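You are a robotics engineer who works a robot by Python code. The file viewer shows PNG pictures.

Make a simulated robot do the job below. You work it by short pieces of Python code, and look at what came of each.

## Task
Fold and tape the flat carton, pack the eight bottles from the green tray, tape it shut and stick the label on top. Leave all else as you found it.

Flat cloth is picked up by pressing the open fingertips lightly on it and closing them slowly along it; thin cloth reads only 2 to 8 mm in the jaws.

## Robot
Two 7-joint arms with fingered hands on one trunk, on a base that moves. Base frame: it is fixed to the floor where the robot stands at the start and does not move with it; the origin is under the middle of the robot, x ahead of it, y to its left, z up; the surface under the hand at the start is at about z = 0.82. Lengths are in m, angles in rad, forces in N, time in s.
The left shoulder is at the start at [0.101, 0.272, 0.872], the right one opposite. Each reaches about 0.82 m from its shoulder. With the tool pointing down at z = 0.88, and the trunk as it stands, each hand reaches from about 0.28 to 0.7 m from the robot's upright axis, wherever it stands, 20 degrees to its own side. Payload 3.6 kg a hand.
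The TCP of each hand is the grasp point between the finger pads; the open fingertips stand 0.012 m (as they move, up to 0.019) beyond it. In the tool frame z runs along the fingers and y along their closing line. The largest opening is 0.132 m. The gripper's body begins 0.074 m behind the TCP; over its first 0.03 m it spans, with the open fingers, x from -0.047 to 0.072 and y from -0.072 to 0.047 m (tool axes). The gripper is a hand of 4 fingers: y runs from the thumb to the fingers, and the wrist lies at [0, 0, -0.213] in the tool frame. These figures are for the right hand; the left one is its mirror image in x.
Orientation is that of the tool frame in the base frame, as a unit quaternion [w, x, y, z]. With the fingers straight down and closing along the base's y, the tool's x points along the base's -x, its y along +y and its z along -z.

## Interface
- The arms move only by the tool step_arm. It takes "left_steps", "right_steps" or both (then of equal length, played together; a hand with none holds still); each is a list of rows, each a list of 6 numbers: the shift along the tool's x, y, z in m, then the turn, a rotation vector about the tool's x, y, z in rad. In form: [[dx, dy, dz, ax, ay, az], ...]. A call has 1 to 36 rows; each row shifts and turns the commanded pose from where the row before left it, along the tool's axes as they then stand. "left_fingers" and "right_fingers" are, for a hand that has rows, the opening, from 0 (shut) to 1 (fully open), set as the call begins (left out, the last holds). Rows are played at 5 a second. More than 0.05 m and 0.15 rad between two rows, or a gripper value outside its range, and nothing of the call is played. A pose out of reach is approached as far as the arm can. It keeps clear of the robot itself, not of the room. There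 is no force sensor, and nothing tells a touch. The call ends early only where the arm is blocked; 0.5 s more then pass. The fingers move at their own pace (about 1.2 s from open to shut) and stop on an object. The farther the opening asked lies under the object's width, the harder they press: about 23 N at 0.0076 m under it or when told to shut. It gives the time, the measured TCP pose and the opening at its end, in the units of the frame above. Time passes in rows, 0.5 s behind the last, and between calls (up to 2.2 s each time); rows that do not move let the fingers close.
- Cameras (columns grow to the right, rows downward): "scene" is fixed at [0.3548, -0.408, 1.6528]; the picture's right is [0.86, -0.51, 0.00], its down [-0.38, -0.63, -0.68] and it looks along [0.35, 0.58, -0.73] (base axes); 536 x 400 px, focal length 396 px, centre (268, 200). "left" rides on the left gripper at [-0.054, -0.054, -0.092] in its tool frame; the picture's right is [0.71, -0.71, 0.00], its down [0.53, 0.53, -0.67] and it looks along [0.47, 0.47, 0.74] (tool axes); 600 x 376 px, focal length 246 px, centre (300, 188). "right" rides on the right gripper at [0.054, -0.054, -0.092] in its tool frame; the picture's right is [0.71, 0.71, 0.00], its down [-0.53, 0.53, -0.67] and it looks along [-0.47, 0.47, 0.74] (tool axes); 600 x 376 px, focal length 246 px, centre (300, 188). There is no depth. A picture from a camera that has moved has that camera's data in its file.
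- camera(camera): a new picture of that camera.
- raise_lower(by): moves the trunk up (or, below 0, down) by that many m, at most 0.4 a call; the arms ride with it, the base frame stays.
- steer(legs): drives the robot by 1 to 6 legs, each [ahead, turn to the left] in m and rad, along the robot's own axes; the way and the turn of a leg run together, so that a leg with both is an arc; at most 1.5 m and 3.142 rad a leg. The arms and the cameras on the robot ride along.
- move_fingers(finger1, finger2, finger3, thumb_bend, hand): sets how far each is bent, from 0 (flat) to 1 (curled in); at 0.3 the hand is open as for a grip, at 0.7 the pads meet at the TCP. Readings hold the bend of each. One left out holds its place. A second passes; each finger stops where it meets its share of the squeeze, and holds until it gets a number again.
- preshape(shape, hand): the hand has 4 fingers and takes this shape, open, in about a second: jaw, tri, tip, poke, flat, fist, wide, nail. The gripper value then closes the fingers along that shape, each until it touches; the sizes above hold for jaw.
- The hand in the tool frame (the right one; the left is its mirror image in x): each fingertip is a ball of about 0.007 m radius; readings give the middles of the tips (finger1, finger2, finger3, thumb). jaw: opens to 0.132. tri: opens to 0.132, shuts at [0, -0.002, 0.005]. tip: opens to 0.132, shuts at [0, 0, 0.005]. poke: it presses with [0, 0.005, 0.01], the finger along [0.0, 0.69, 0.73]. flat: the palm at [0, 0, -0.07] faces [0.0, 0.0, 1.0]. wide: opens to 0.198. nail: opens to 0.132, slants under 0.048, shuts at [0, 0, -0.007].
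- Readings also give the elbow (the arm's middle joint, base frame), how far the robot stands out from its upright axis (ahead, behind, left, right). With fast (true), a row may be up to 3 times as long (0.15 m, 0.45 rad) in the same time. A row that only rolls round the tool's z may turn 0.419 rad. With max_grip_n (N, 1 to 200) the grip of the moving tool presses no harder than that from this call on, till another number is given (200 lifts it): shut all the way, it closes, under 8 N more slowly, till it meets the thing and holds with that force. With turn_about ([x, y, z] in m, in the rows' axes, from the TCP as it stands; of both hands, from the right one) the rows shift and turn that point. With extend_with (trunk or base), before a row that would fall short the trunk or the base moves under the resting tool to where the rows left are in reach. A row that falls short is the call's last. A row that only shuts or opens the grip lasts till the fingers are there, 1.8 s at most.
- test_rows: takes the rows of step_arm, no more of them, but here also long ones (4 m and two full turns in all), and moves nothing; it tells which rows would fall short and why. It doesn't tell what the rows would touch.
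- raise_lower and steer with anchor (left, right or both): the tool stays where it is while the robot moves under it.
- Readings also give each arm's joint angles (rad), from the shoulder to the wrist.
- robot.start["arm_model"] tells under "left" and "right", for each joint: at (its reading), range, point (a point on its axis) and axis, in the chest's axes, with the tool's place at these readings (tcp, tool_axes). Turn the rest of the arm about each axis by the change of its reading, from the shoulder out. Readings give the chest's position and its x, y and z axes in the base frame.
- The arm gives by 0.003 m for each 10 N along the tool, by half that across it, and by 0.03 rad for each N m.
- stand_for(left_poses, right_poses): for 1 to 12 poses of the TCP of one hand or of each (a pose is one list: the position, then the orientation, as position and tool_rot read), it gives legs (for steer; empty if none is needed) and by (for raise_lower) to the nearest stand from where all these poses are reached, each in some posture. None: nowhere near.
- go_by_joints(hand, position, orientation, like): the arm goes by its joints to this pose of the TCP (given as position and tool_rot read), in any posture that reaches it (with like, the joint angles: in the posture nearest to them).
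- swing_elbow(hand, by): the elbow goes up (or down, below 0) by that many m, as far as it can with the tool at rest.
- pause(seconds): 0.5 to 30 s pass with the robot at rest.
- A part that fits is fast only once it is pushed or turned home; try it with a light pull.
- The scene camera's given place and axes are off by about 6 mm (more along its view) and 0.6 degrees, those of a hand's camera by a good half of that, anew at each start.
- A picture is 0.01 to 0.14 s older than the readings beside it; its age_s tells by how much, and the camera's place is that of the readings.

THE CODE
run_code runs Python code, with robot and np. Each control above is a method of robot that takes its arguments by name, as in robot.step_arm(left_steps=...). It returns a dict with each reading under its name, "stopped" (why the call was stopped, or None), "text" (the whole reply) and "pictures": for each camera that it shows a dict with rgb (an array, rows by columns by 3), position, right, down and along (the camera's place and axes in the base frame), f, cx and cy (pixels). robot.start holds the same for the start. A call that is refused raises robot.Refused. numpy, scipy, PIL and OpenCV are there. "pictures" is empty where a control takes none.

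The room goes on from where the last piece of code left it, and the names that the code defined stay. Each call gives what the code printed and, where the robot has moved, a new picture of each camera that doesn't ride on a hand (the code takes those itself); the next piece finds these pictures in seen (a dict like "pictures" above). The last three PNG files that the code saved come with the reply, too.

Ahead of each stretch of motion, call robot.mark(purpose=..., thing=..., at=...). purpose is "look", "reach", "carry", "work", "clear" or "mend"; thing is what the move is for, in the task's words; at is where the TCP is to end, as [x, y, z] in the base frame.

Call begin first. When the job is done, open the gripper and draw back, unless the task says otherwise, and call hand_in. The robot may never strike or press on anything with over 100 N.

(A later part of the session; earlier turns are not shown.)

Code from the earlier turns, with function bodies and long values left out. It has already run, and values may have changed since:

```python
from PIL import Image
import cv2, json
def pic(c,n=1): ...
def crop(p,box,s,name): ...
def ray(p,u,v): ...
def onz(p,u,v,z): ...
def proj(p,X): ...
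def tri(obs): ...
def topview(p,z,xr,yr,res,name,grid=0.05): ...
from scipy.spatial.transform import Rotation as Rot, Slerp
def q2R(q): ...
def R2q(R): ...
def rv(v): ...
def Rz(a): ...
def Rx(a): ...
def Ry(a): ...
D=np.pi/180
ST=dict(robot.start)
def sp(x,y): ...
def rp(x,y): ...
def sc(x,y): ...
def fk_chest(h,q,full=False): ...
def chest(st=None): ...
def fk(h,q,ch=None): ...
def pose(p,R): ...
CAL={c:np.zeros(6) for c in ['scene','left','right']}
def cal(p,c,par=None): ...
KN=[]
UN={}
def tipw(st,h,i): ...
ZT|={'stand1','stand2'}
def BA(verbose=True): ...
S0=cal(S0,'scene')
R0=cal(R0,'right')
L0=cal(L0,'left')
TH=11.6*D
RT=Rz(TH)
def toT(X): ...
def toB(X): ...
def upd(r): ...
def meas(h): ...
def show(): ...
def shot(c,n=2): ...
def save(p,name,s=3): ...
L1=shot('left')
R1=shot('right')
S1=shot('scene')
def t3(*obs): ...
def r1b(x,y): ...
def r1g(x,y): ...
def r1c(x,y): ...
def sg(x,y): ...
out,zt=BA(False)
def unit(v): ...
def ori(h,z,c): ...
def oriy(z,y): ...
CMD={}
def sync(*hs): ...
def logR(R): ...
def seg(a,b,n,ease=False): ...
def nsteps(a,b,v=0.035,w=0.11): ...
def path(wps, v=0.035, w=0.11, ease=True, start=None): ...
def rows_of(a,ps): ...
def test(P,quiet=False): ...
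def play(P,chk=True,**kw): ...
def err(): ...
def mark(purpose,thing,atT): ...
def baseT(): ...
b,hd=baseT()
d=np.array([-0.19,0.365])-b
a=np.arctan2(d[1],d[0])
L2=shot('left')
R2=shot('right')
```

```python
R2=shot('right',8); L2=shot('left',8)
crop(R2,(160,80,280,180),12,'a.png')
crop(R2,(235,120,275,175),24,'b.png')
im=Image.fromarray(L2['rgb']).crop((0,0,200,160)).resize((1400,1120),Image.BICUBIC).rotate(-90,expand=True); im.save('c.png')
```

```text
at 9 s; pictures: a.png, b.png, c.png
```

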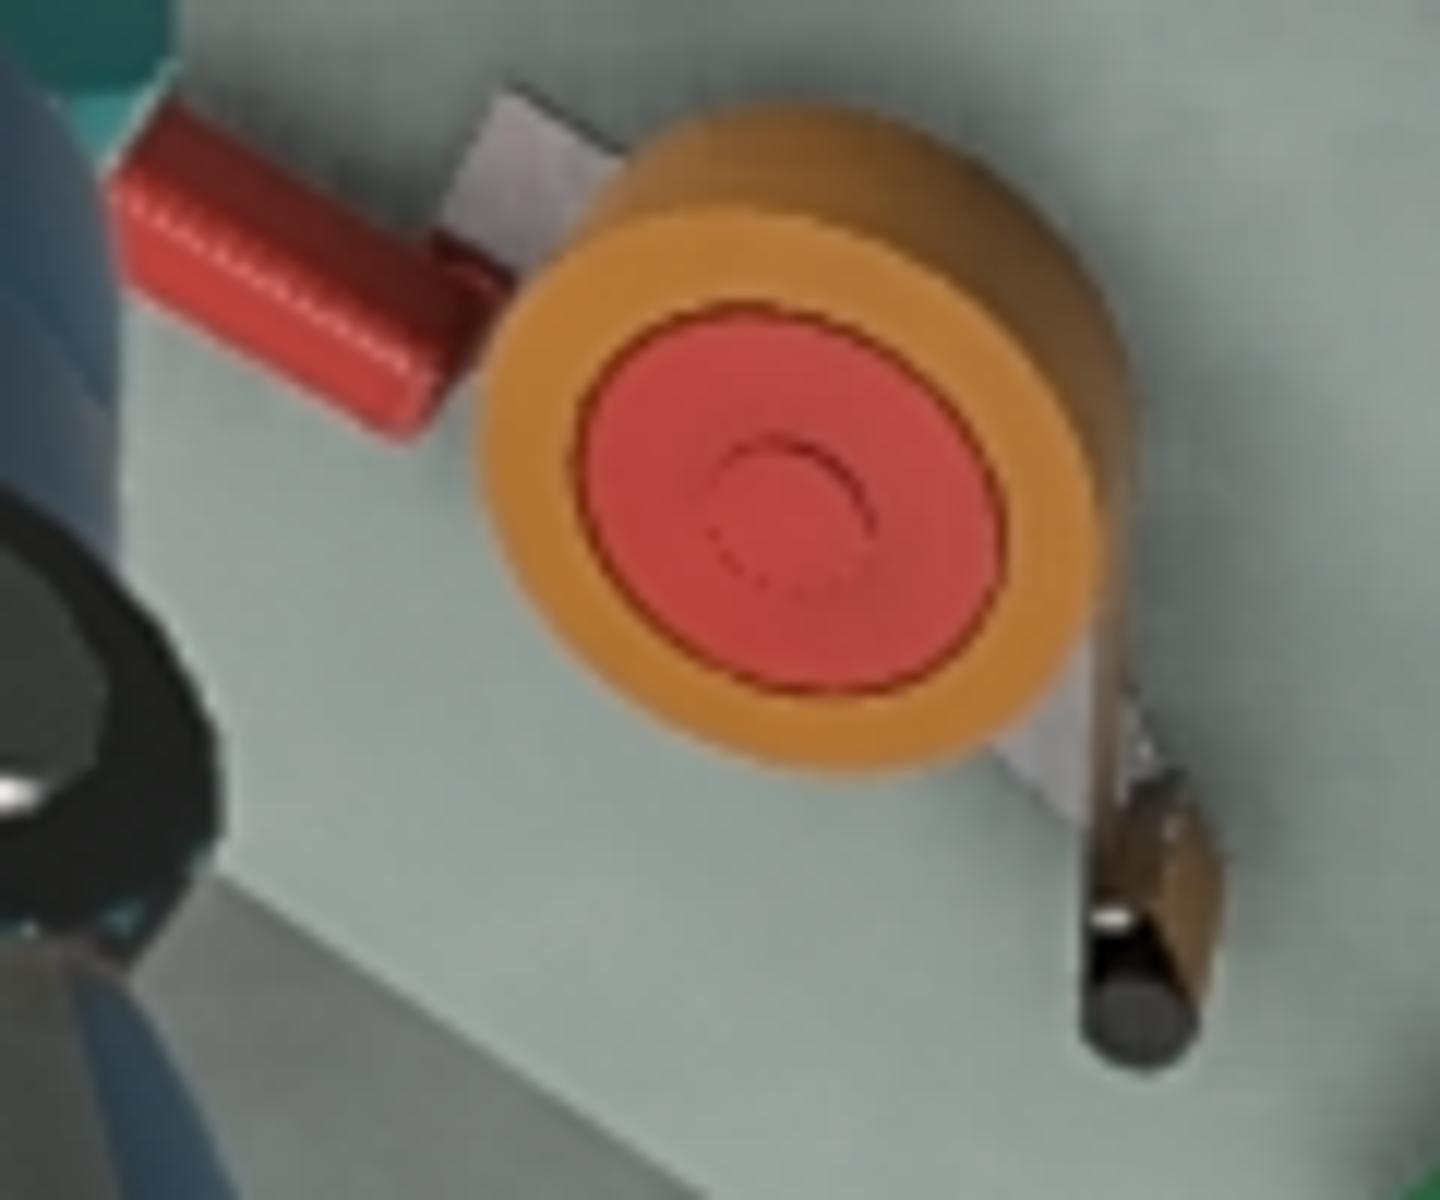

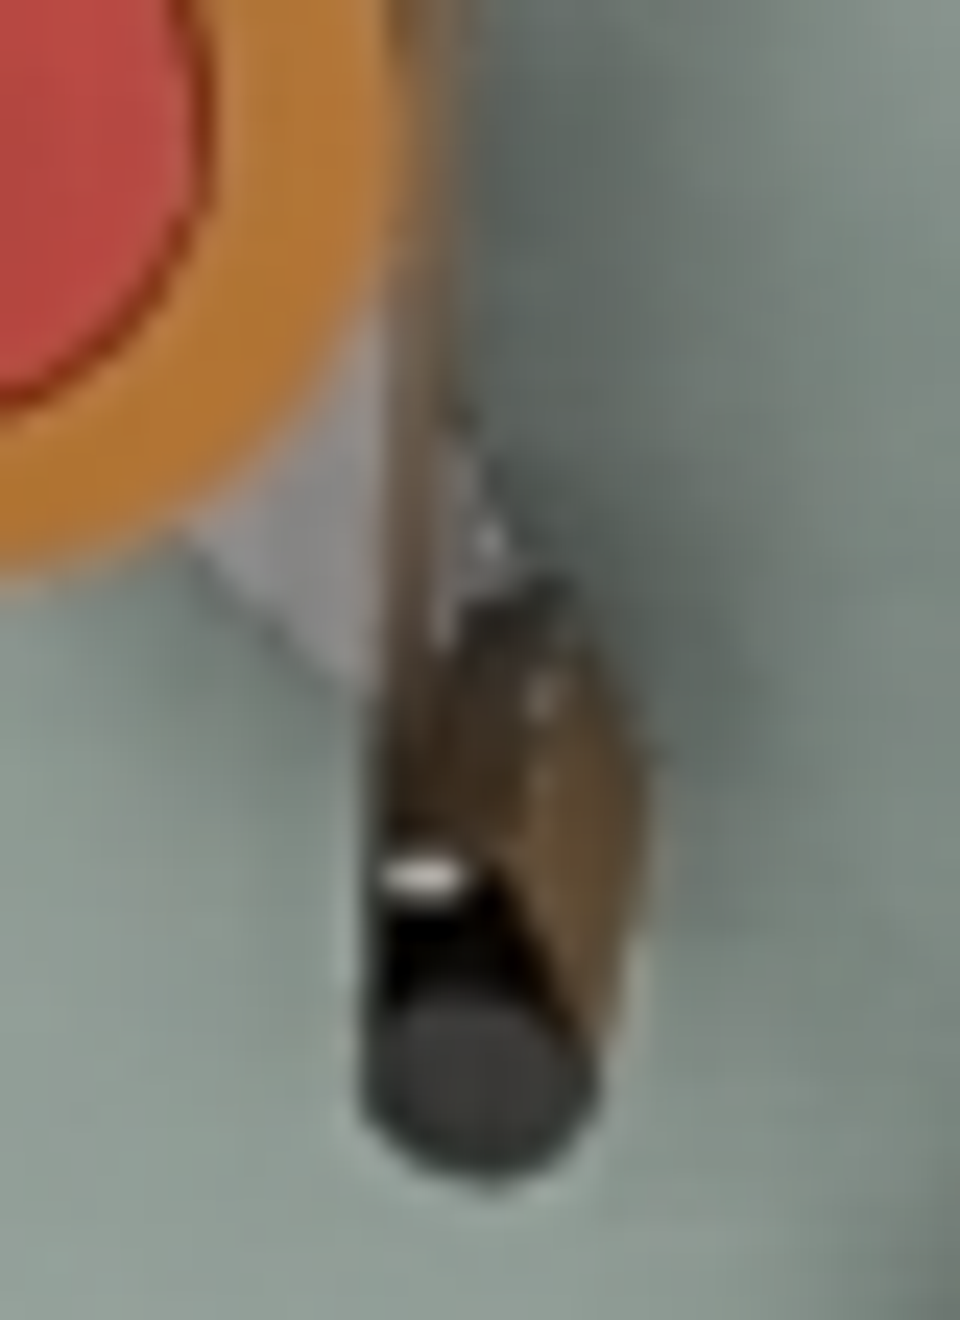

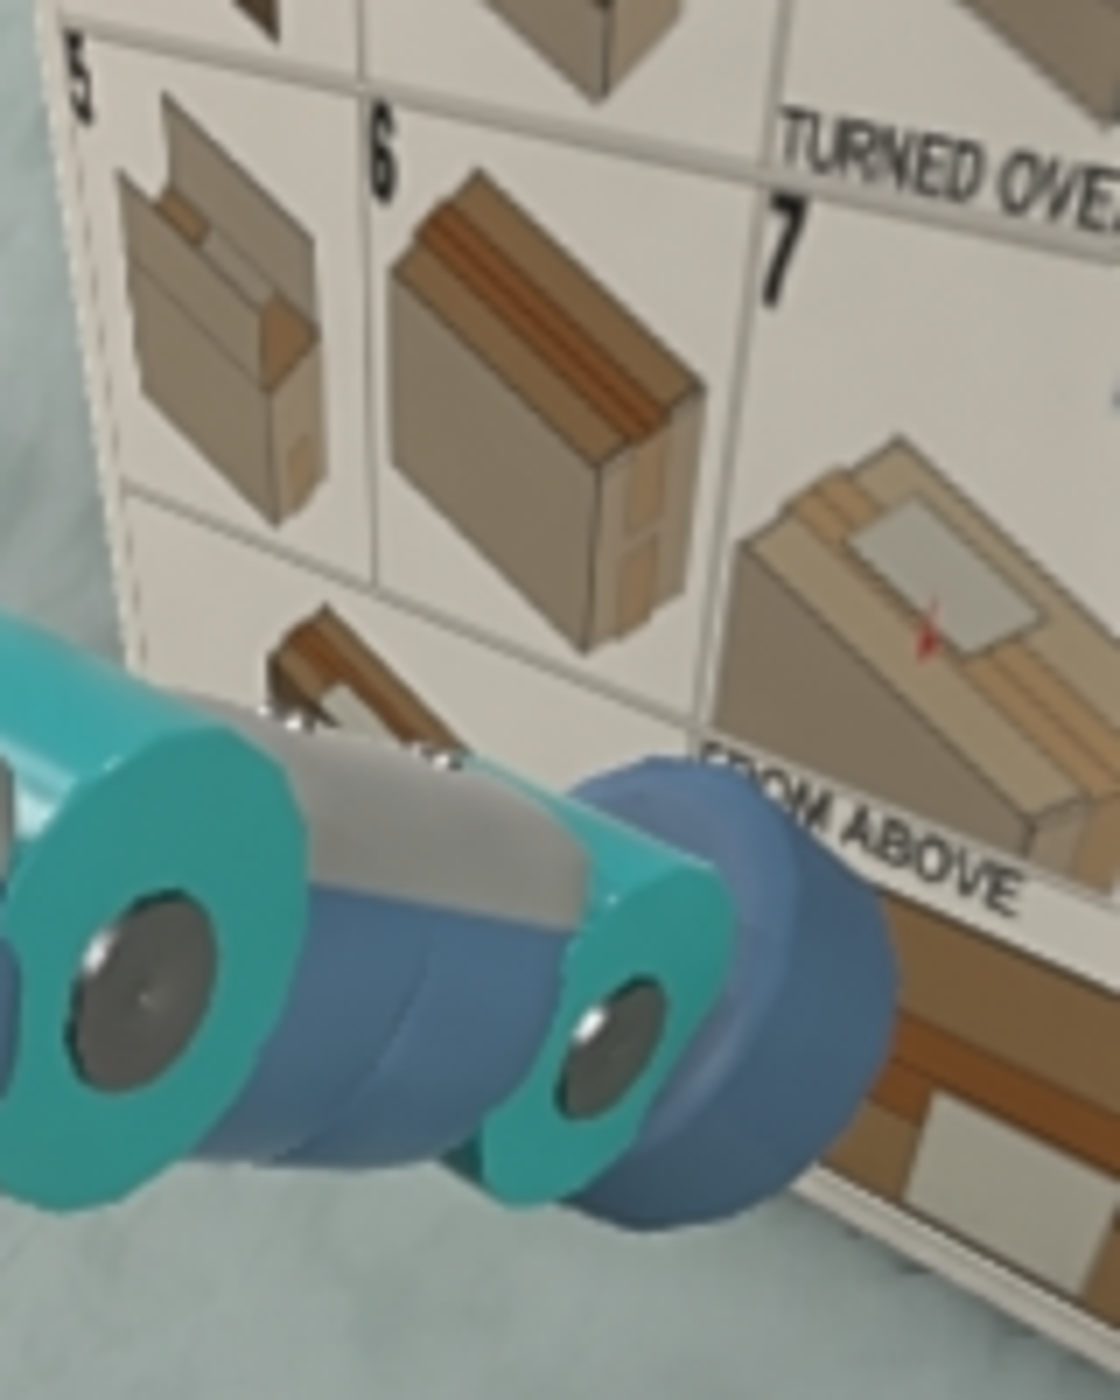

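```python
def r2a(x,y): return (160+x/12,80+y/12)
def r2b(x,y): return (235+x/24,120+y/24)
UN['roller'].append((R2,*r2b(482,1082),.5)); UN['hub'].append((R2,*r2a(790,515),.5)); UN['blade'].append((R2,*r2b(425,877),.5)); UN['plate'].append((R2,*r2a(503,88),.6))
UN['farleft'].append((R2,876/3,260/3,.6)); UN['Afar'].append((R2,951/3,191/3,.6)); UN['Bfartip'].append((R2,719/3,96/3,.6))
UN['lab1'].append((R2,1614/3,319/3,.6)); UN['lab2'].append((R2,1632/3,386/3,.6))
UN['lab1'].append((L2,1201/3,447/3,.6)); UN['lab2'].append((L2,1116/3,501/3,.6)); UN['lab3'].append((L2,1119/3,340/3,.6)); UN['lab4'].append((L2,1030/3,407/3,.6))
UN['stand2'].append((R2,1477/3,281/3,20)); 
UN['farcorner']=[(S0,1303/3,645/3,.6),(R2,248/3,265/3,.6)]; ZT.add('farcorner')
UN['stand2'].pop()
def blobs(p,minpx=15):
    a=p['rgb'].astype(int); m=((a[...,2]>140)&(a[...,2]-a[...,0]>75)&(a[...,2]-a[...,1]>70)).astype(np.uint8)
    n,lab,stt,cen=cv2.connectedComponentsWithStats(m)
    return [(cen[i]+0.5,stt[i,4]) for i in range(1,n) if stt[i,4]>=minpx]
for c,a in blobs(R2): print(c,a,toT(onz(cal(R2,'right'),*c,0.93)))
for c,a in blobs(S0): print(c,a,toT(onz(cal(S0,'scene'),*c,0.93)))
out,zt=BA()
for k in out: print(k,toT(out[k]))
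def topT(p,z,xr,yr,res,name,grid=0.05,pts=()):
    p=cal(p,p['cam']); q=dict(p); q['position']=toT(p['position'])
    for k in ['right','down','along']: q[k]=RT.T@p[k]
    topview(q,z,xr,yr,res,name,grid)
topT(R2,0.872,(0.43,0.60),(0.12,0.40),0.0002,'a.png',0.02)
topT(S0,0.872,(0.43,0.60),(0.04,0.40),0.00025,'b.png',0.02)
```

```text
[373.9747 163.0152] 99 [0.3192 0.5074 0.93  ]
[345.5366 181.4512] 82 [0.3932 0.5081 0.93  ]
[393.1133 183.9   ] 75 [0.3187 0.5866 0.93  ]
[320.0909 197.803 ] 66 [0.4678 0.5084 0.93  ]
[365.3966 199.6552] 58 [0.3921 0.5865 0.93  ]
[297.8462 212.1538] 52 [0.5413 0.5089 0.93  ]
[340.62 214.22] 50 [0.4667 0.5878 0.93  ]
[318.2027 226.8243] 37 [0.5407 0.5874 0.93  ]
[252.4333 112.5667] 30 [0.5391 0.5884 0.93  ]
[234.1667 122.2667] 30 [0.4644 0.5876 0.93  ]
[269.5938 123.5625] 32 [0.5397 0.5101 0.93  ]
[215.0806 132.4355] 31 [0.3908 0.5867 0.93  ]
[251.45  133.925] 40 [0.4655 0.5088 0.93  ]
[194.6579 143.0526] 38 [0.3172 0.5867 0.93  ]
[232.3095 144.7143] 42 [0.3922 0.5081 0.93  ]
[211.7558 155.9186] 43 [0.3192 0.5086 0.93  ]
cost 22.913545974946015 zt 0.8198582929717018
{'scene': array([ 0.0032,  0.0079,  0.0017,  0.0029, -0.0022,  0.0039]), 'left': array([ 0.0011,  0.002 , -0.0012, -0.0021, -0.0022,  0.003 ]), 'right': array([ 0.0025, -0.0056,  0.0028,  0.0024,  0.0002, -0.0003])}
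kn [-0.1  0.9] kn [ 0.6 -0. ] kn [1.1 0.3] kn [-0.9  0.1] kn [-0.3 -1.5] kn [1.1 0.3] kn [-0.7  0.1] kn [-0.2 -0.1] 
farleft [0.7481 0.1967 0.8259] [[-0.2, -0.1], [0.5, 0.1], [-0.5, -0.3], [-0.3, 0.0]]
Afar [0.6813 0.1863 0.8229] [[0.1, -0.2], [0.2, -0.1], [-0.7, -0.0], [0.2, -0.0]]
Bfar [0.7096 0.0511 0.8314] [[-0.1, 0.1], [0.2, -0.0], [-0.4, 0.2]]
Bfartip [0.7729 0.0654 0.8311] [[0.1, 0.5], [-0.3, -0.0], [-0.7, 0.9], [1.2, 0.0]]
nearright [ 0.5611 -0.2253  0.8327] [[0.0, 0.1], [0.1, 0.3], [-0.2, -0.4]]
stand1 [0.3902 0.4362 0.8199] [[0.3, -0.1], [0.1, 0.2], [-0.2, -0.2], [0.0, 0.2]]
stand2 [0.4938 0.4576 0.8198] [[-0.4, 0.1], [-0.0, -0.4], [-0.1, 0.5], [0.2, 0.4]]
lab1 [0.3515 0.4556 0.8926] [[-0.6, -0.5], [0.0, 0.5], [-0.4, -0.4], [0.1, 0.0], [-0.1, -0.1], [0.1, -0.3]]
lab2 [0.3388 0.5188 0.8914] [[-0.2, -0.2], [-0.8, -0.5], [0.7, 0.3], [0.3, -0.4], [0.3, -0.3], [-0.2, -0.8]]
Cfar [ 0.7594 -0.1877  0.8326] [[0.0, -0.1], [0.0, -0.1]]
Cnear [ 0.6283 -0.2162  0.8335] [[0.1, -0.1], [0.0, -0.1]]
farright [ 0.8276 -0.1712  0.8288] [[0.0, -0.0], [-0.0, -0.0]]
Bnear [0.5831 0.0267 0.8323] [[0.2, -0.0], [-0.2, 0.0]]
lab3 [0.4506 0.476  0.8939] [[0.1, 0.3], [-0.3, 0.1], [0.1, 0.1]]
lab4 [0.4371 0.5392 0.8925] [[0.0, 0.3], [-0.1, 0.8], [0.1, -0.4]]
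corner [ 0.4515 -0.1717  0.8198] [[0.2, 0.6], [-0.3, -1.2]]
roller [0.912  0.2913 0.8765] [[-0.1, 0.2], [-0.2, 0.1], [0.0, 0.1]]
hub [0.8951 0.1725 0.8777] [[-0.2, -0.1], [-0.2, -0.2], [-0.1, 0.0]]
blade [0.903  0.2708 0.8726] [[0.1, 0.0], [-0.3, 0.2], [0.2, -0.0]]
plate [0.9105 0.0992 0.8239] [[0.3, -0.0], [-0.0, 0.2], [0.2, -0.1]]
hend [0.9934 0.0119 0.8614] [[-0.0, -0.1], [-0.1, -0.1]]
hbeg [0.9435 0.1257 0.8643] [[0.0, 0.1], [0.0, 0.1]]
b_r4 [0.8797 0.4365 0.9315] [[-0.0, -0.0], [-0.0, -0.0]]
b_l4 [0.8615 0.5107 0.9339] [[-0.2, -0.1], [-0.2, -0.1]]
b_r3 [0.8075 0.4206 0.9323] [[-0.1, -0.1], [-0.1, -0.0]]
b_r1 [0.6657 0.3921 0.9308] [[0.6, -0.2], [0.1, 0.1]]
farcorner [ 1.1328 -0.0328  0.8199] [[0.2, 0.0], [0.2, -0.0]]
farleft [0.3632 0.3014 0.8259]
Afar [0.2956 0.3047 0.8229]
Bfar [0.2961 0.1665 0.8314]
Bfartip [0.361  0.1678 0.8311]
nearright [ 0.0951 -0.0743  0.8327]
stand1 [0.0607 0.608  0.8199]
stand2 [0.1665 0.6081 0.8198]
lab1 [0.0267 0.6348 0.8926]
lab2 [0.0269 0.6993 0.8914]
Cfar [ 0.2969 -0.0774  0.8326]
Cnear [ 0.1628 -0.079   0.8335]
farright [ 0.367  -0.0749  0.8288]
Bnear [0.1673 0.1681 0.8323]
lab3 [0.1279 0.6349 0.8939]
lab4 [0.1274 0.6994 0.8925]
corner [-0.0015  0.0002  0.8198]
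roller [0.5427 0.3611 0.8765]
hub [0.5023 0.2482 0.8777]
blade [0.5298 0.3429 0.8726]
plate [0.5026 0.1733 0.8239]
hend [0.5662 0.0711 0.8614]
hbeg [0.5402 0.1926 0.8643]
b_r4 [0.5402 0.5099 0.9315]
b_l4 [0.5374 0.5862 0.9339]
b_r3 [0.4663 0.5088 0.9323]
b_r1 [0.3217 0.5094 0.9308]
farcorner [ 0.6938 -0.0007  0.8199]
at 9 s; pictures: a.png, b.png
```

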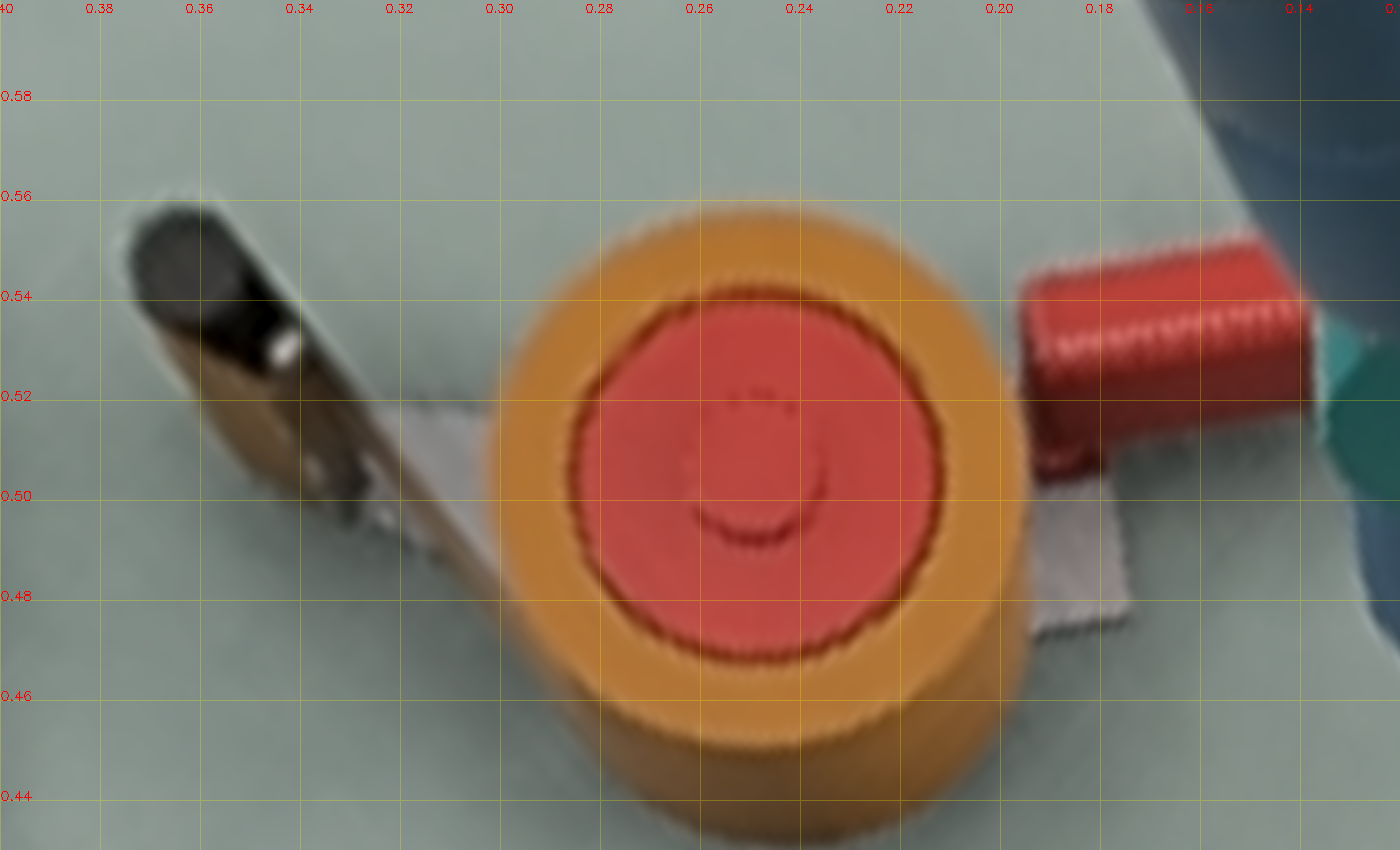

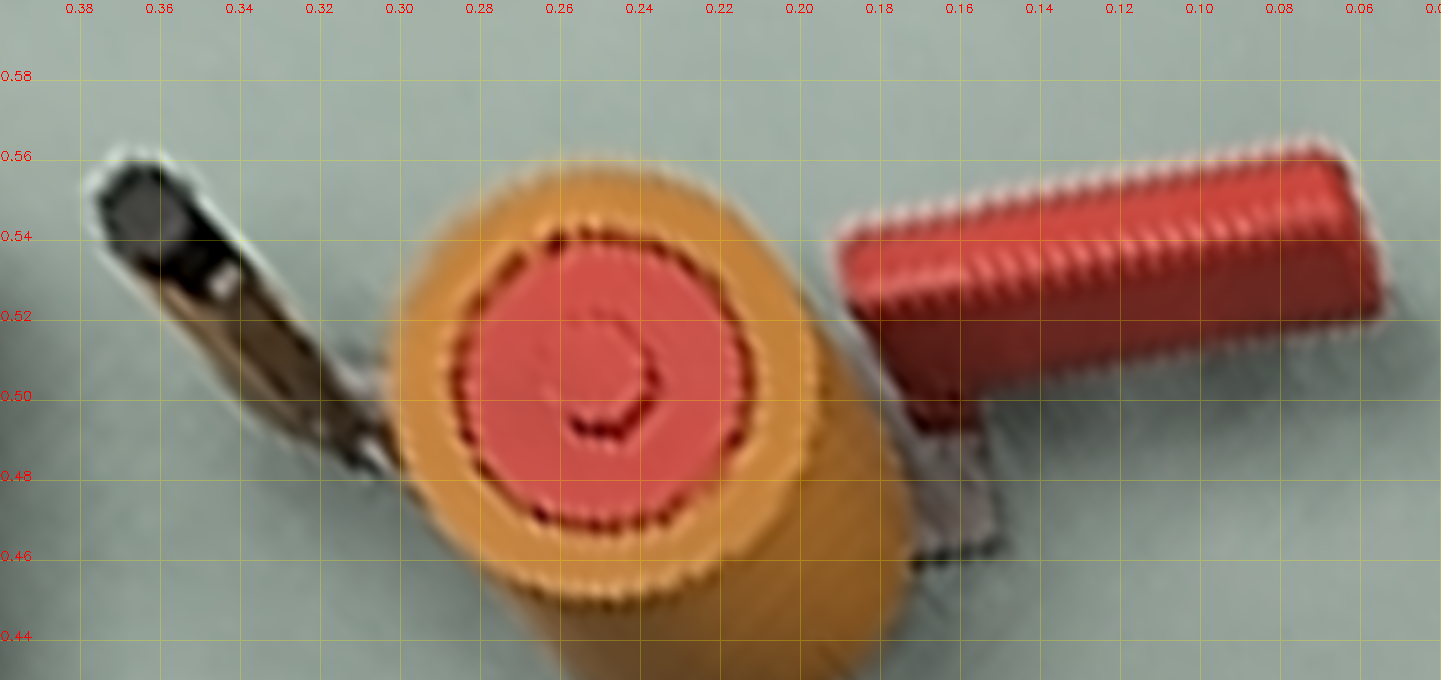

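```python
ZTAB=0.820
sync()
RL=Rz(10*D)@ori('left',[0,-np.sin(50*D),-np.cos(50*D)],[1,0,0])
RR=ori('right',[0,np.sin(25*D),-np.cos(25*D)],[-1,0,0])
TIPS=np.array([[.007,0,.005],[0,.007,.005],[-.007,0,.005],[0,-.007,.005]])
print(TIPS@RL.T,TIPS@RR.T,sep='\n')
P=path({'left':[([0.23,0.40,1.02],RL),([0.22,0.338,0.875],RL)],'right':[([0.23,-0.05,1.02],RR),([0.22,-0.103,0.875],RR)]},ease=False)
test(P)
```

```text
[[-0.0037 -0.0078  0.0006]
 [-0.0048 -0.0015 -0.007 ]
 [ 0.005   0.0002 -0.007 ]
 [ 0.0061 -0.006   0.0006]]
[[-0.0049  0.0066 -0.0024]
 [ 0.0049  0.0066 -0.0024]
 [ 0.0049 -0.0024 -0.0066]
 [-0.0049 -0.0024 -0.0066]]
17 rows; every row is in reach
left fingertips at the last pose, as now bent (base frame): [[0.638, 0.25, 0.833], [0.542, 0.212, 0.833], [0.566, 0.151, 0.912], [0.662, 0.189, 0.912]]
right fingertips at the last pose, as now bent (base frame): [[0.63, -0.193, 0.894], [0.73, -0.172, 0.894], [0.749, -0.263, 0.851], [0.648, -0.284, 0.851]]
at 9 s; pictures: scene
```

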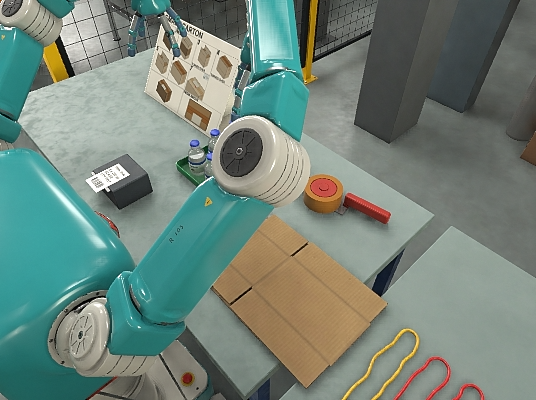

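```python
mark('reach','flat carton',[0.22,0.338,0.875])
P=path({'left':[([0.225,0.37,0.96],RL)],'right':[([0.225,-0.08,0.96],RR)]},ease=False)
play(P,left_fingers=0.0,right_fingers=0.0); show(); err()
if ST['left_elbow'][2]>1.02:
    P=path({'left':[([0.22,0.333,0.86],RL)],'right':[([0.22,-0.103,0.86],RR)]},v=0.025)
    play(P); show(); err()
print(ST['left_fingertips'],ST['left_bend'],ST['right_fingertips'])
L3=shot('left');R3=shot('right');S3=shot('scene')
save(L3,'a.png');save(R3,'b.png');save(S3,'c.png')
```

```text
left T [0.2248 0.3713 0.96  ] z [ 0.1372 -0.7502 -0.6468] x [-0.6167 -0.5757  0.5369] q [ 1.88  0.91 -1.81  2.05 -1.3   0.23  0.7 ] w 0.0369 elbow [0.1161 0.7762 1.2247]
right T [ 0.2256 -0.0801  0.9604] z [ 0.0027  0.4177 -0.9086] x [-0.7086  0.6419  0.293 ] q [ 1.6   1.79 -1.69  1.7   2.29 -1.31 -0.68] w 0.0366 elbow [-0.0594 -0.2009  1.2037]
stopped None t 12.9 base [-0.188   0.3667  0.    ] 2.208282862652839 chest [-0.177   0.368   1.0965] [ 0.97   0.236 -0.051] [0.507, 0.258, 0.472, 0.637] [-0.373, 0.303]
left pos [0.2248 0.3713 0.96  ] err mm [-0.2  1.3  0. ] rot err [ 0.006 -0.002  0.004] w 0.0369 q [ 1.88  0.91 -1.81  2.05 -1.3   0.23  0.7 ]
right pos [ 0.2256 -0.0801  0.9604] err mm [ 0.6 -0.1  0.4] rot err [-0.005 -0.003  0.001] w 0.0366 q [ 1.6   1.79 -1.69  1.7   2.29 -1.31 -0.68]
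left T [0.222  0.3343 0.8615] z [ 0.1315 -0.7523 -0.6456] x [-0.6167 -0.572   0.5409] q [ 2.03  0.49 -2.27  1.92 -1.15 -0.29  0.68] w 0.0 elbow [0.1429 0.6555 1.2347]
right T [ 0.223  -0.1036  0.864 ] z [ 0.0027  0.4177 -0.9086] x [-0.7086  0.6419  0.293 ] q [ 1.39  1.72 -1.76  1.63  2.32 -1.1  -0.87] w 0.0 elbow [-0.043  -0.2005  1.177 ]
stopped None t 14.5 base [-0.188   0.3667  0.    ] 2.208282862652839 chest [-0.1768  0.3682  1.0963] [ 0.97   0.237 -0.051] [0.502, 0.259, 0.347, 0.649] [-0.373, 0.303]
left pos [0.222  0.3343 0.8615] err mm [2.  1.3 1.5] rot err [ 0.003  0.002 -0.   ] w 0.0 q [ 2.03  0.49 -2.27  1.92 -1.15 -0.29  0.68]
right pos [ 0.223  -0.1036  0.864 ] err mm [ 3.  -0.6  4. ] rot err [-0.005 -0.003  0.001] w 0.0 q [ 1.39  1.72 -1.76  1.63  2.32 -1.1  -0.87]
[[-0.0065, 0.0006, 0.0073], [-0.0001, 0.0078, 0.0071], [0.0067, 0.0002, 0.0064], [0.0001, -0.0081, 0.0063]] [0.69, 0.69, 0.69, 0.7] [[0.0066, -0.0005, 0.0074], [-0.0001, 0.0078, 0.0068], [-0.0064, -0.0005, 0.0069], [0.0, -0.0069, 0.006]]
at 14 s; pictures: scene, a.png, b.png, c.png
```

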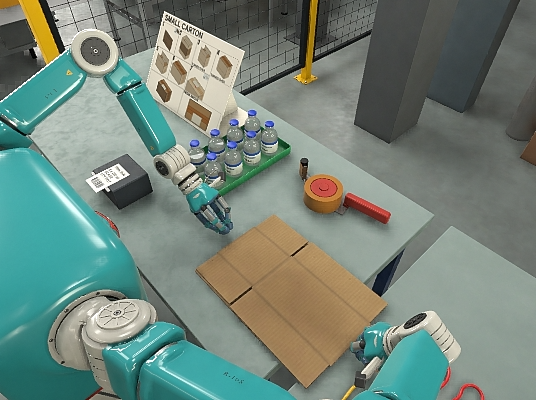

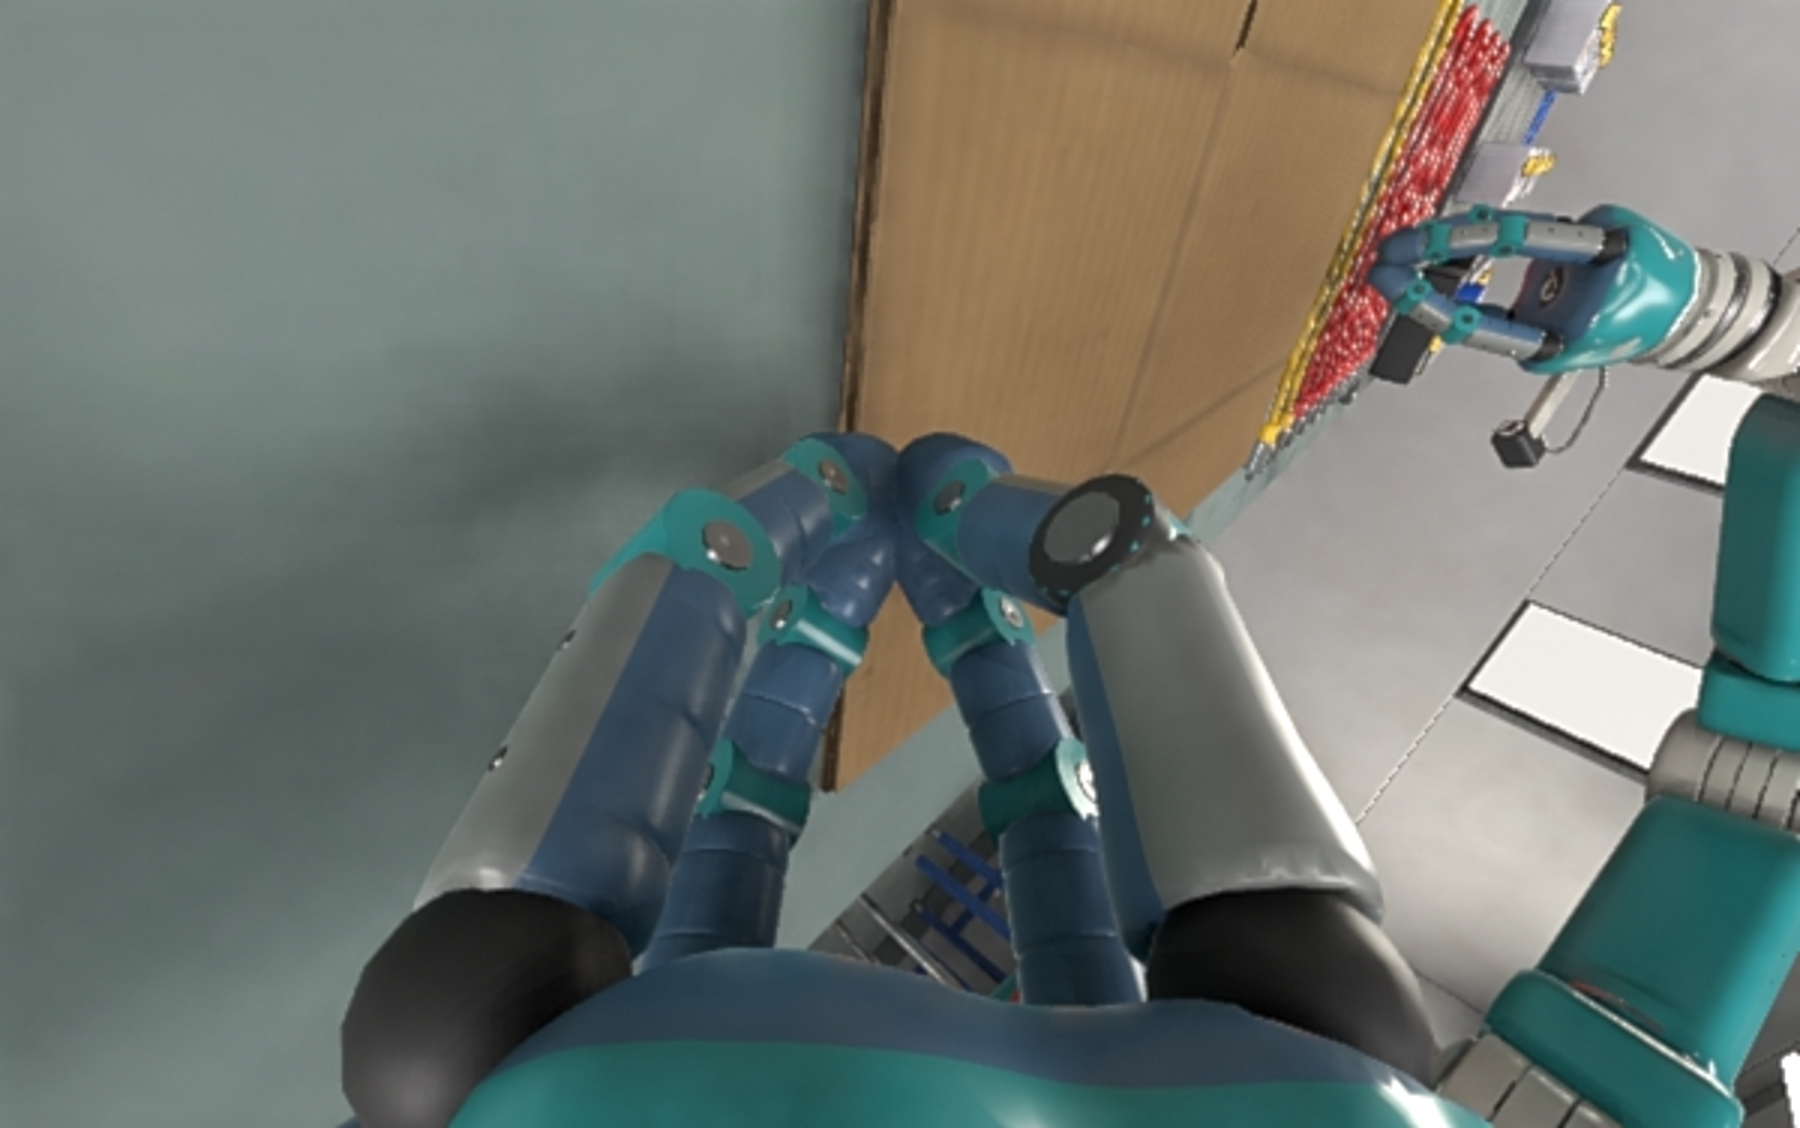

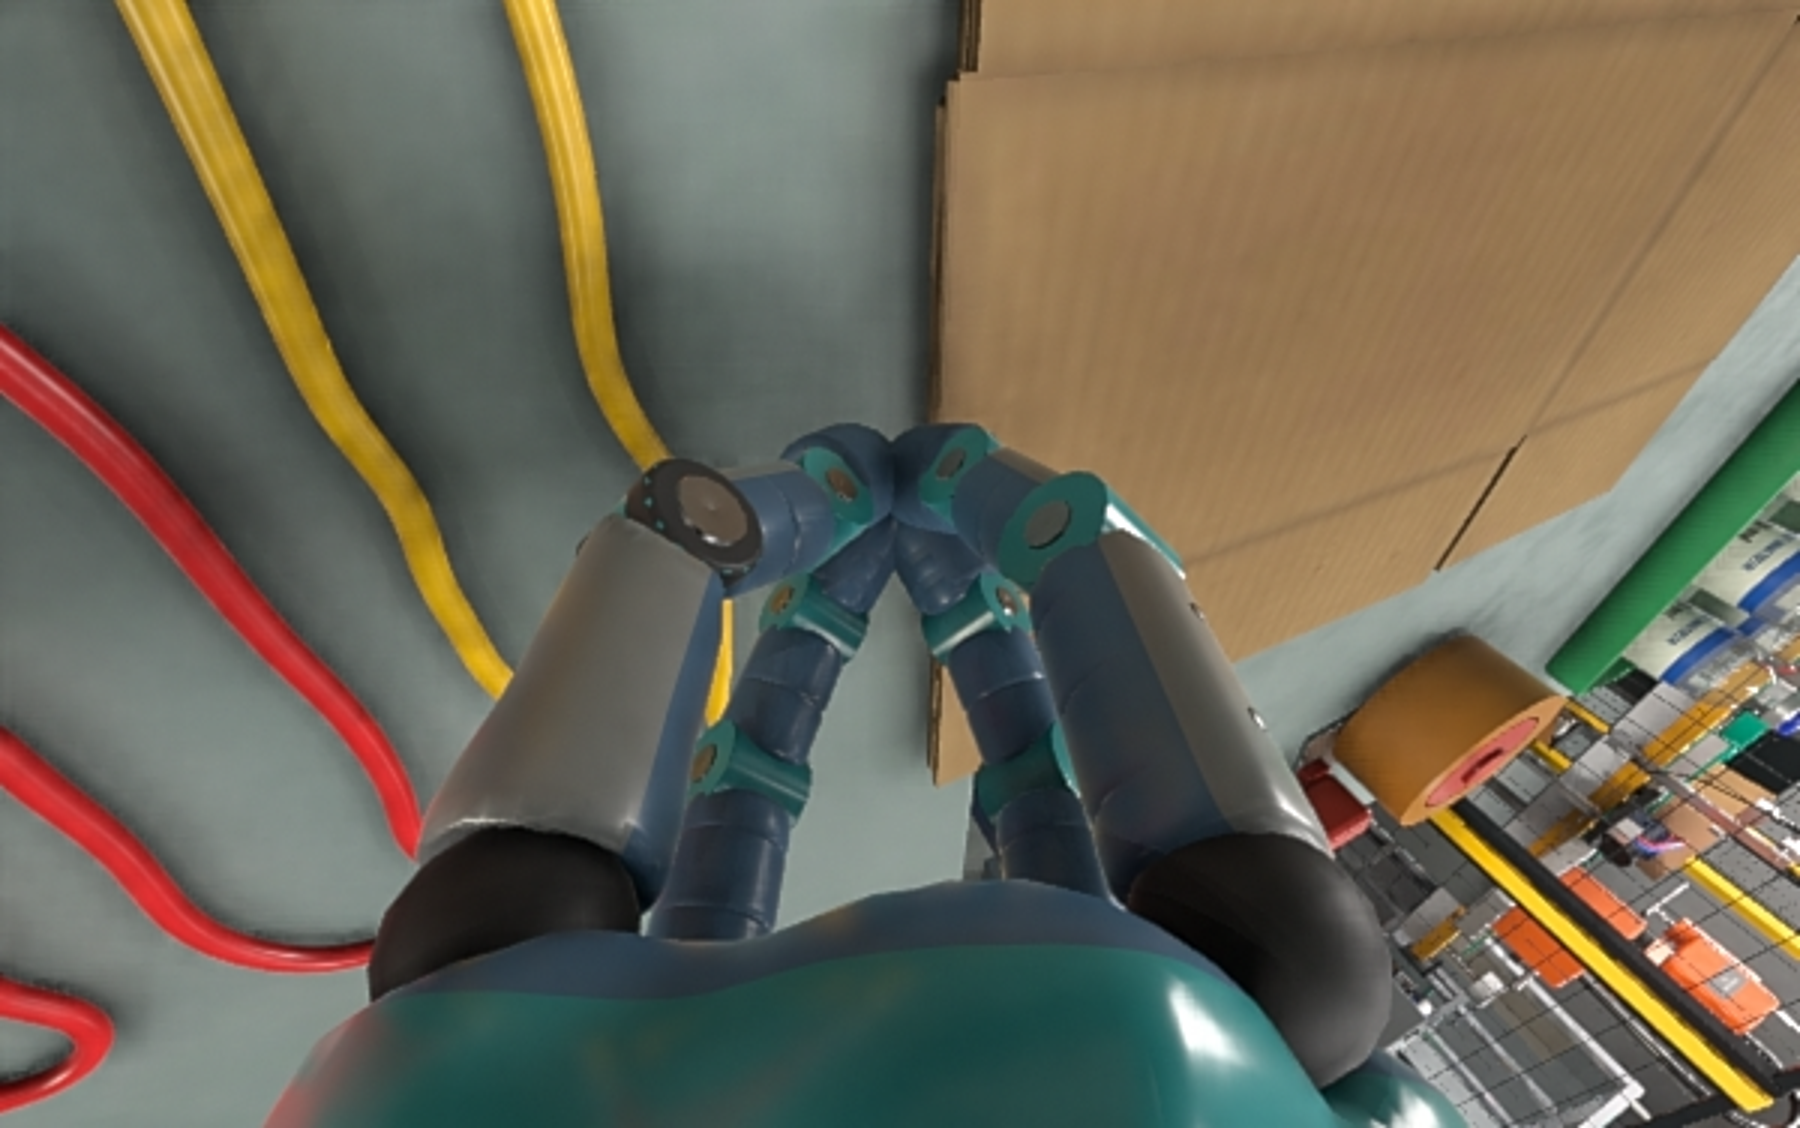

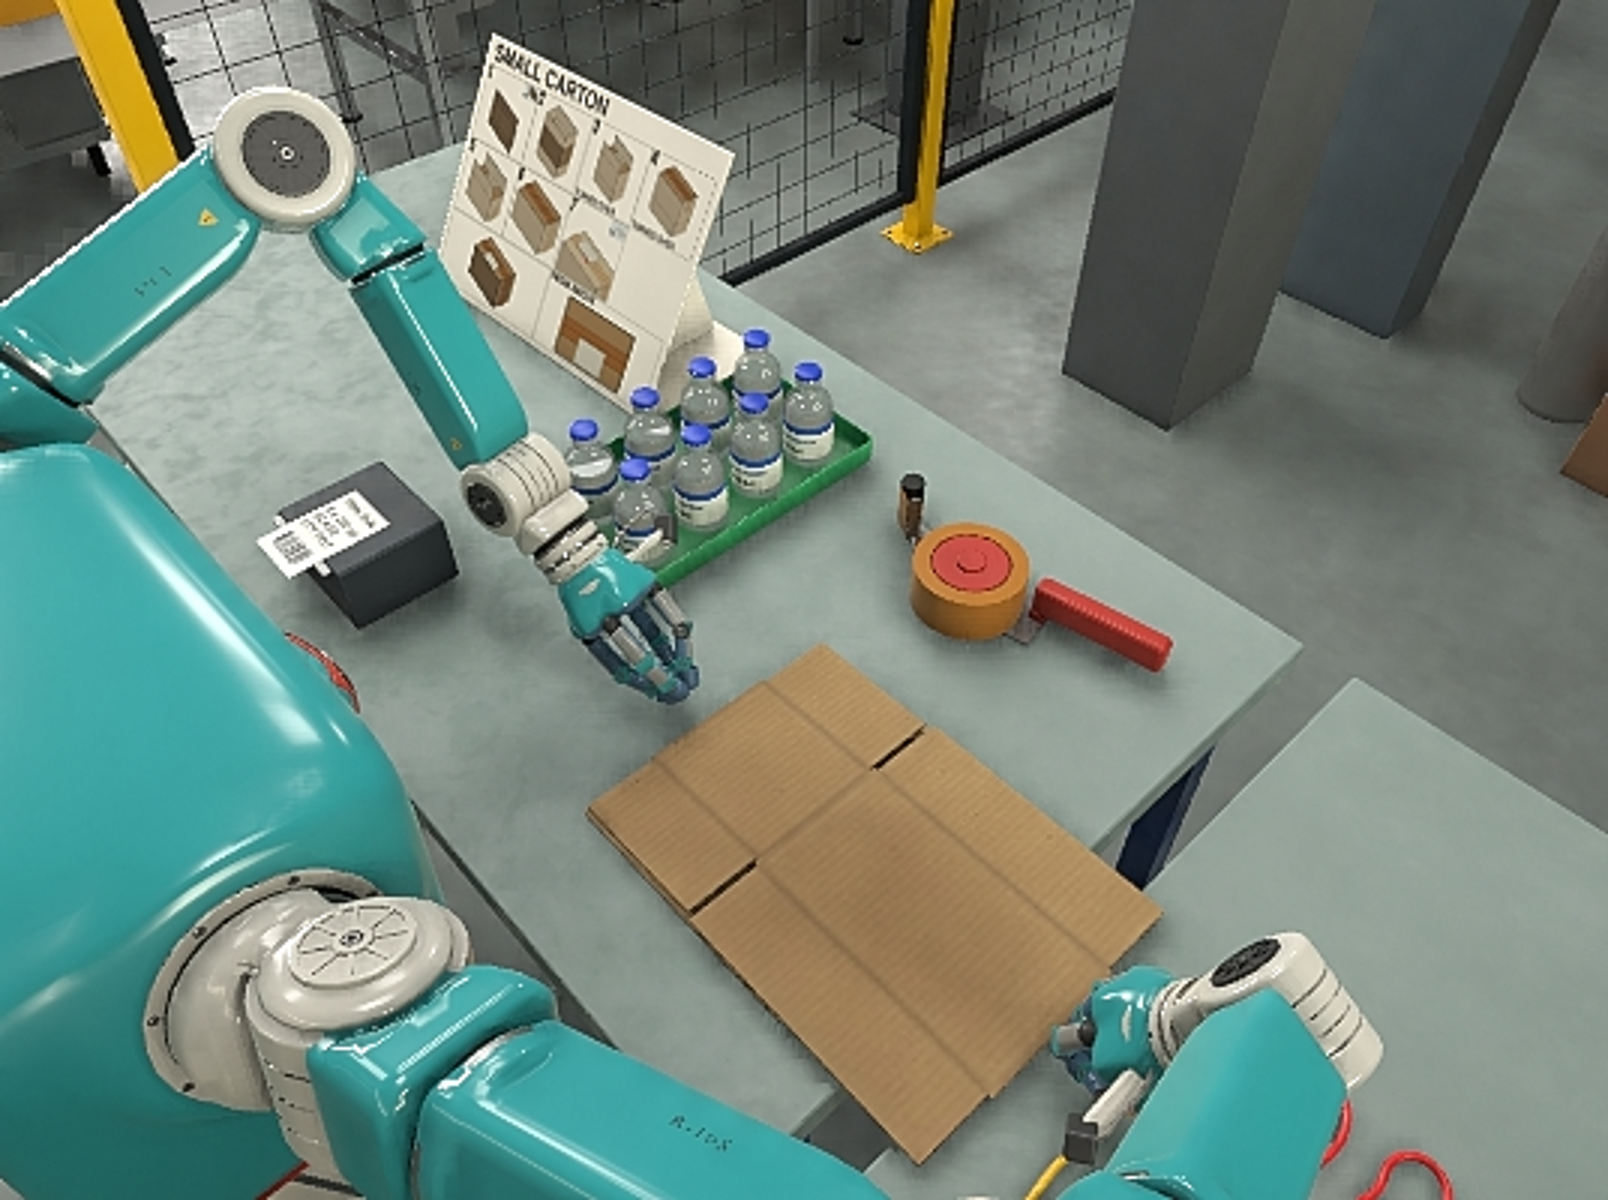

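```python
CAMOFF={'left':np.array([-0.054,-0.054,-0.092]),'right':np.array([0.054,-0.054,-0.092])}
def camtool(h):
    s=-1 if h=='left' else 1
    r=unit([1,s,0]); a=unit([-s*0.472,0.472,0.744]); d=np.cross(a,r); return np.stack([r,d,a],1)
def tcp_from_pic(p):
    h=p['cam']; raw=p['raw']; A=np.stack([raw['right'],raw['down'],raw['along']],1)
    R=A@camtool(h).T; return toT(raw['position']-R@CAMOFF[h]),RT.T@R
for p in [L0,R0,L1,R1,L2,R2,L3,R3]:
    st=p.get('st',robot.start); h=p['cam']; R=q2R(st[h+'_tool_rot'])
    print(h,tcp_from_pic(p)[0],toT(st[h+'_position']),R.T@(p['raw']['position']-st[h+'_position']))
r=robot.camera(camera='right'); print(r['text'])
UN['Cnear'].append((R3,947/3,82/3,.8)); UN['Bfartip'].append((R3,1437/3,571/3,.8)); UN['Bfar'].append((R3,1525/3,435/3,1.)); UN['farright'].append((R3,938/3,786/3,.8)); UN['farleft'].append((R3,1610/3,490/3,1.))
UN['Bfar'].append((L3,1236/3,52/3,1.))
UN['nearleft']=[(L3,836/3,792/3,.8),(S3,587/3,808/3,.6),(R1,*r1b(1414,787),.6)]
UN['t2corner']=[(S0,1353/3,678/3,.6),(R2,165/3,209/3,.6)]
UN['Bnear'].append((S3,755/3,862/3,.6))
out,zt=BA(False); print(zt,CAL)
for k in ['Afar','Bfar','Cfar','Cnear','Bnear','nearleft','farleft','farright','nearright','t2corner']: print(k,toT(out[k]),[np.round(proj(cal(p,p['cam']),out[k])-[u,v],1).tolist() for p,u,v,sg_ in UN[k]])
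crop(R3,(280,0,360,150),10,'a.png'); crop(L3,(250,0,330,150),10,'b.png')
```

```text
left [0.1319 0.4158 0.9662] [0.1335 0.4162 0.9655] [-0.0525 -0.0547 -0.0927]
right [0.011  0.021  1.0105] [0.0115 0.0228 1.0095] [ 0.0544 -0.0558 -0.0929]
left [0.1326 0.4163 1.2161] [0.1325 0.4177 1.2153] [-0.0544 -0.0554 -0.0928]
right [0.0103 0.0217 1.2595] [0.0119 0.0225 1.2583] [ 0.0552 -0.0553 -0.0932]
left [0.2999 0.6491 1.2163] [0.2999 0.6483 1.2172] [-0.0541 -0.0532 -0.0911]
right [0.2756 0.2358 1.2596] [0.2761 0.2363 1.2594] [ 0.0544 -0.0542 -0.0924]
left [0.2208 0.334  0.8604] [0.222  0.3343 0.8615] [-0.0538 -0.0525 -0.0912]
right [ 0.2228 -0.1031  0.8631] [ 0.223  -0.1036  0.864 ] [ 0.0538 -0.0542 -0.0912]
taken
0.8206752214923148 {'scene': array([ 0.0053,  0.0064, -0.0001,  0.0037, -0.001 ,  0.0054]), 'left': array([ 0.0019,  0.0013, -0.0003, -0.0014, -0.001 ,  0.0026]), 'right': array([ 0.0017, -0.0024,  0.0022,  0.0014,  0.0006,  0.0009])}
Afar [0.2962 0.306  0.8228] [[0.1, -0.1], [0.3, -0.1], [-0.9, -0.0], [0.2, 0.0]]
Bfar [0.2961 0.1687 0.8306] [[-0.5, 0.3], [0.9, -0.2], [-0.1, 0.0], [-0.6, 2.0], [0.4, 0.2]]
Cfar [ 0.2985 -0.0757  0.8314] [[0.0, -0.1], [0.0, -0.1]]
Cnear [ 0.1678 -0.0774  0.8272] [[0.8, -0.3], [0.2, 0.8], [-0.2, -0.4]]
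Bnear [0.166  0.1677 0.8342] [[0.4, -0.0], [-0.3, -0.5], [0.3, -0.4]]
nearleft [0.1001 0.3022 0.8252] [[-0.1, 0.2], [-0.0, -0.1], [-0.3, -0.1]]
farleft [0.3637 0.3031 0.8254] [[-0.2, 0.0], [0.6, -0.1], [-0.6, -0.3], [-0.2, 0.1], [0.1, 0.4]]
farright [ 0.3667 -0.0729  0.8304] [[-0.3, -0.1], [-0.1, 0.1], [-0.2, 0.1]]
nearright [ 0.0962 -0.0733  0.8328] [[0.0, 0.2], [0.2, 0.4], [-0.3, -0.5]]
t2corner [ 0.6944 -0.0493  0.819 ] [[0.1, -0.1], [0.1, -0.1]]
at 14 s; pictures: a.png, b.png
```

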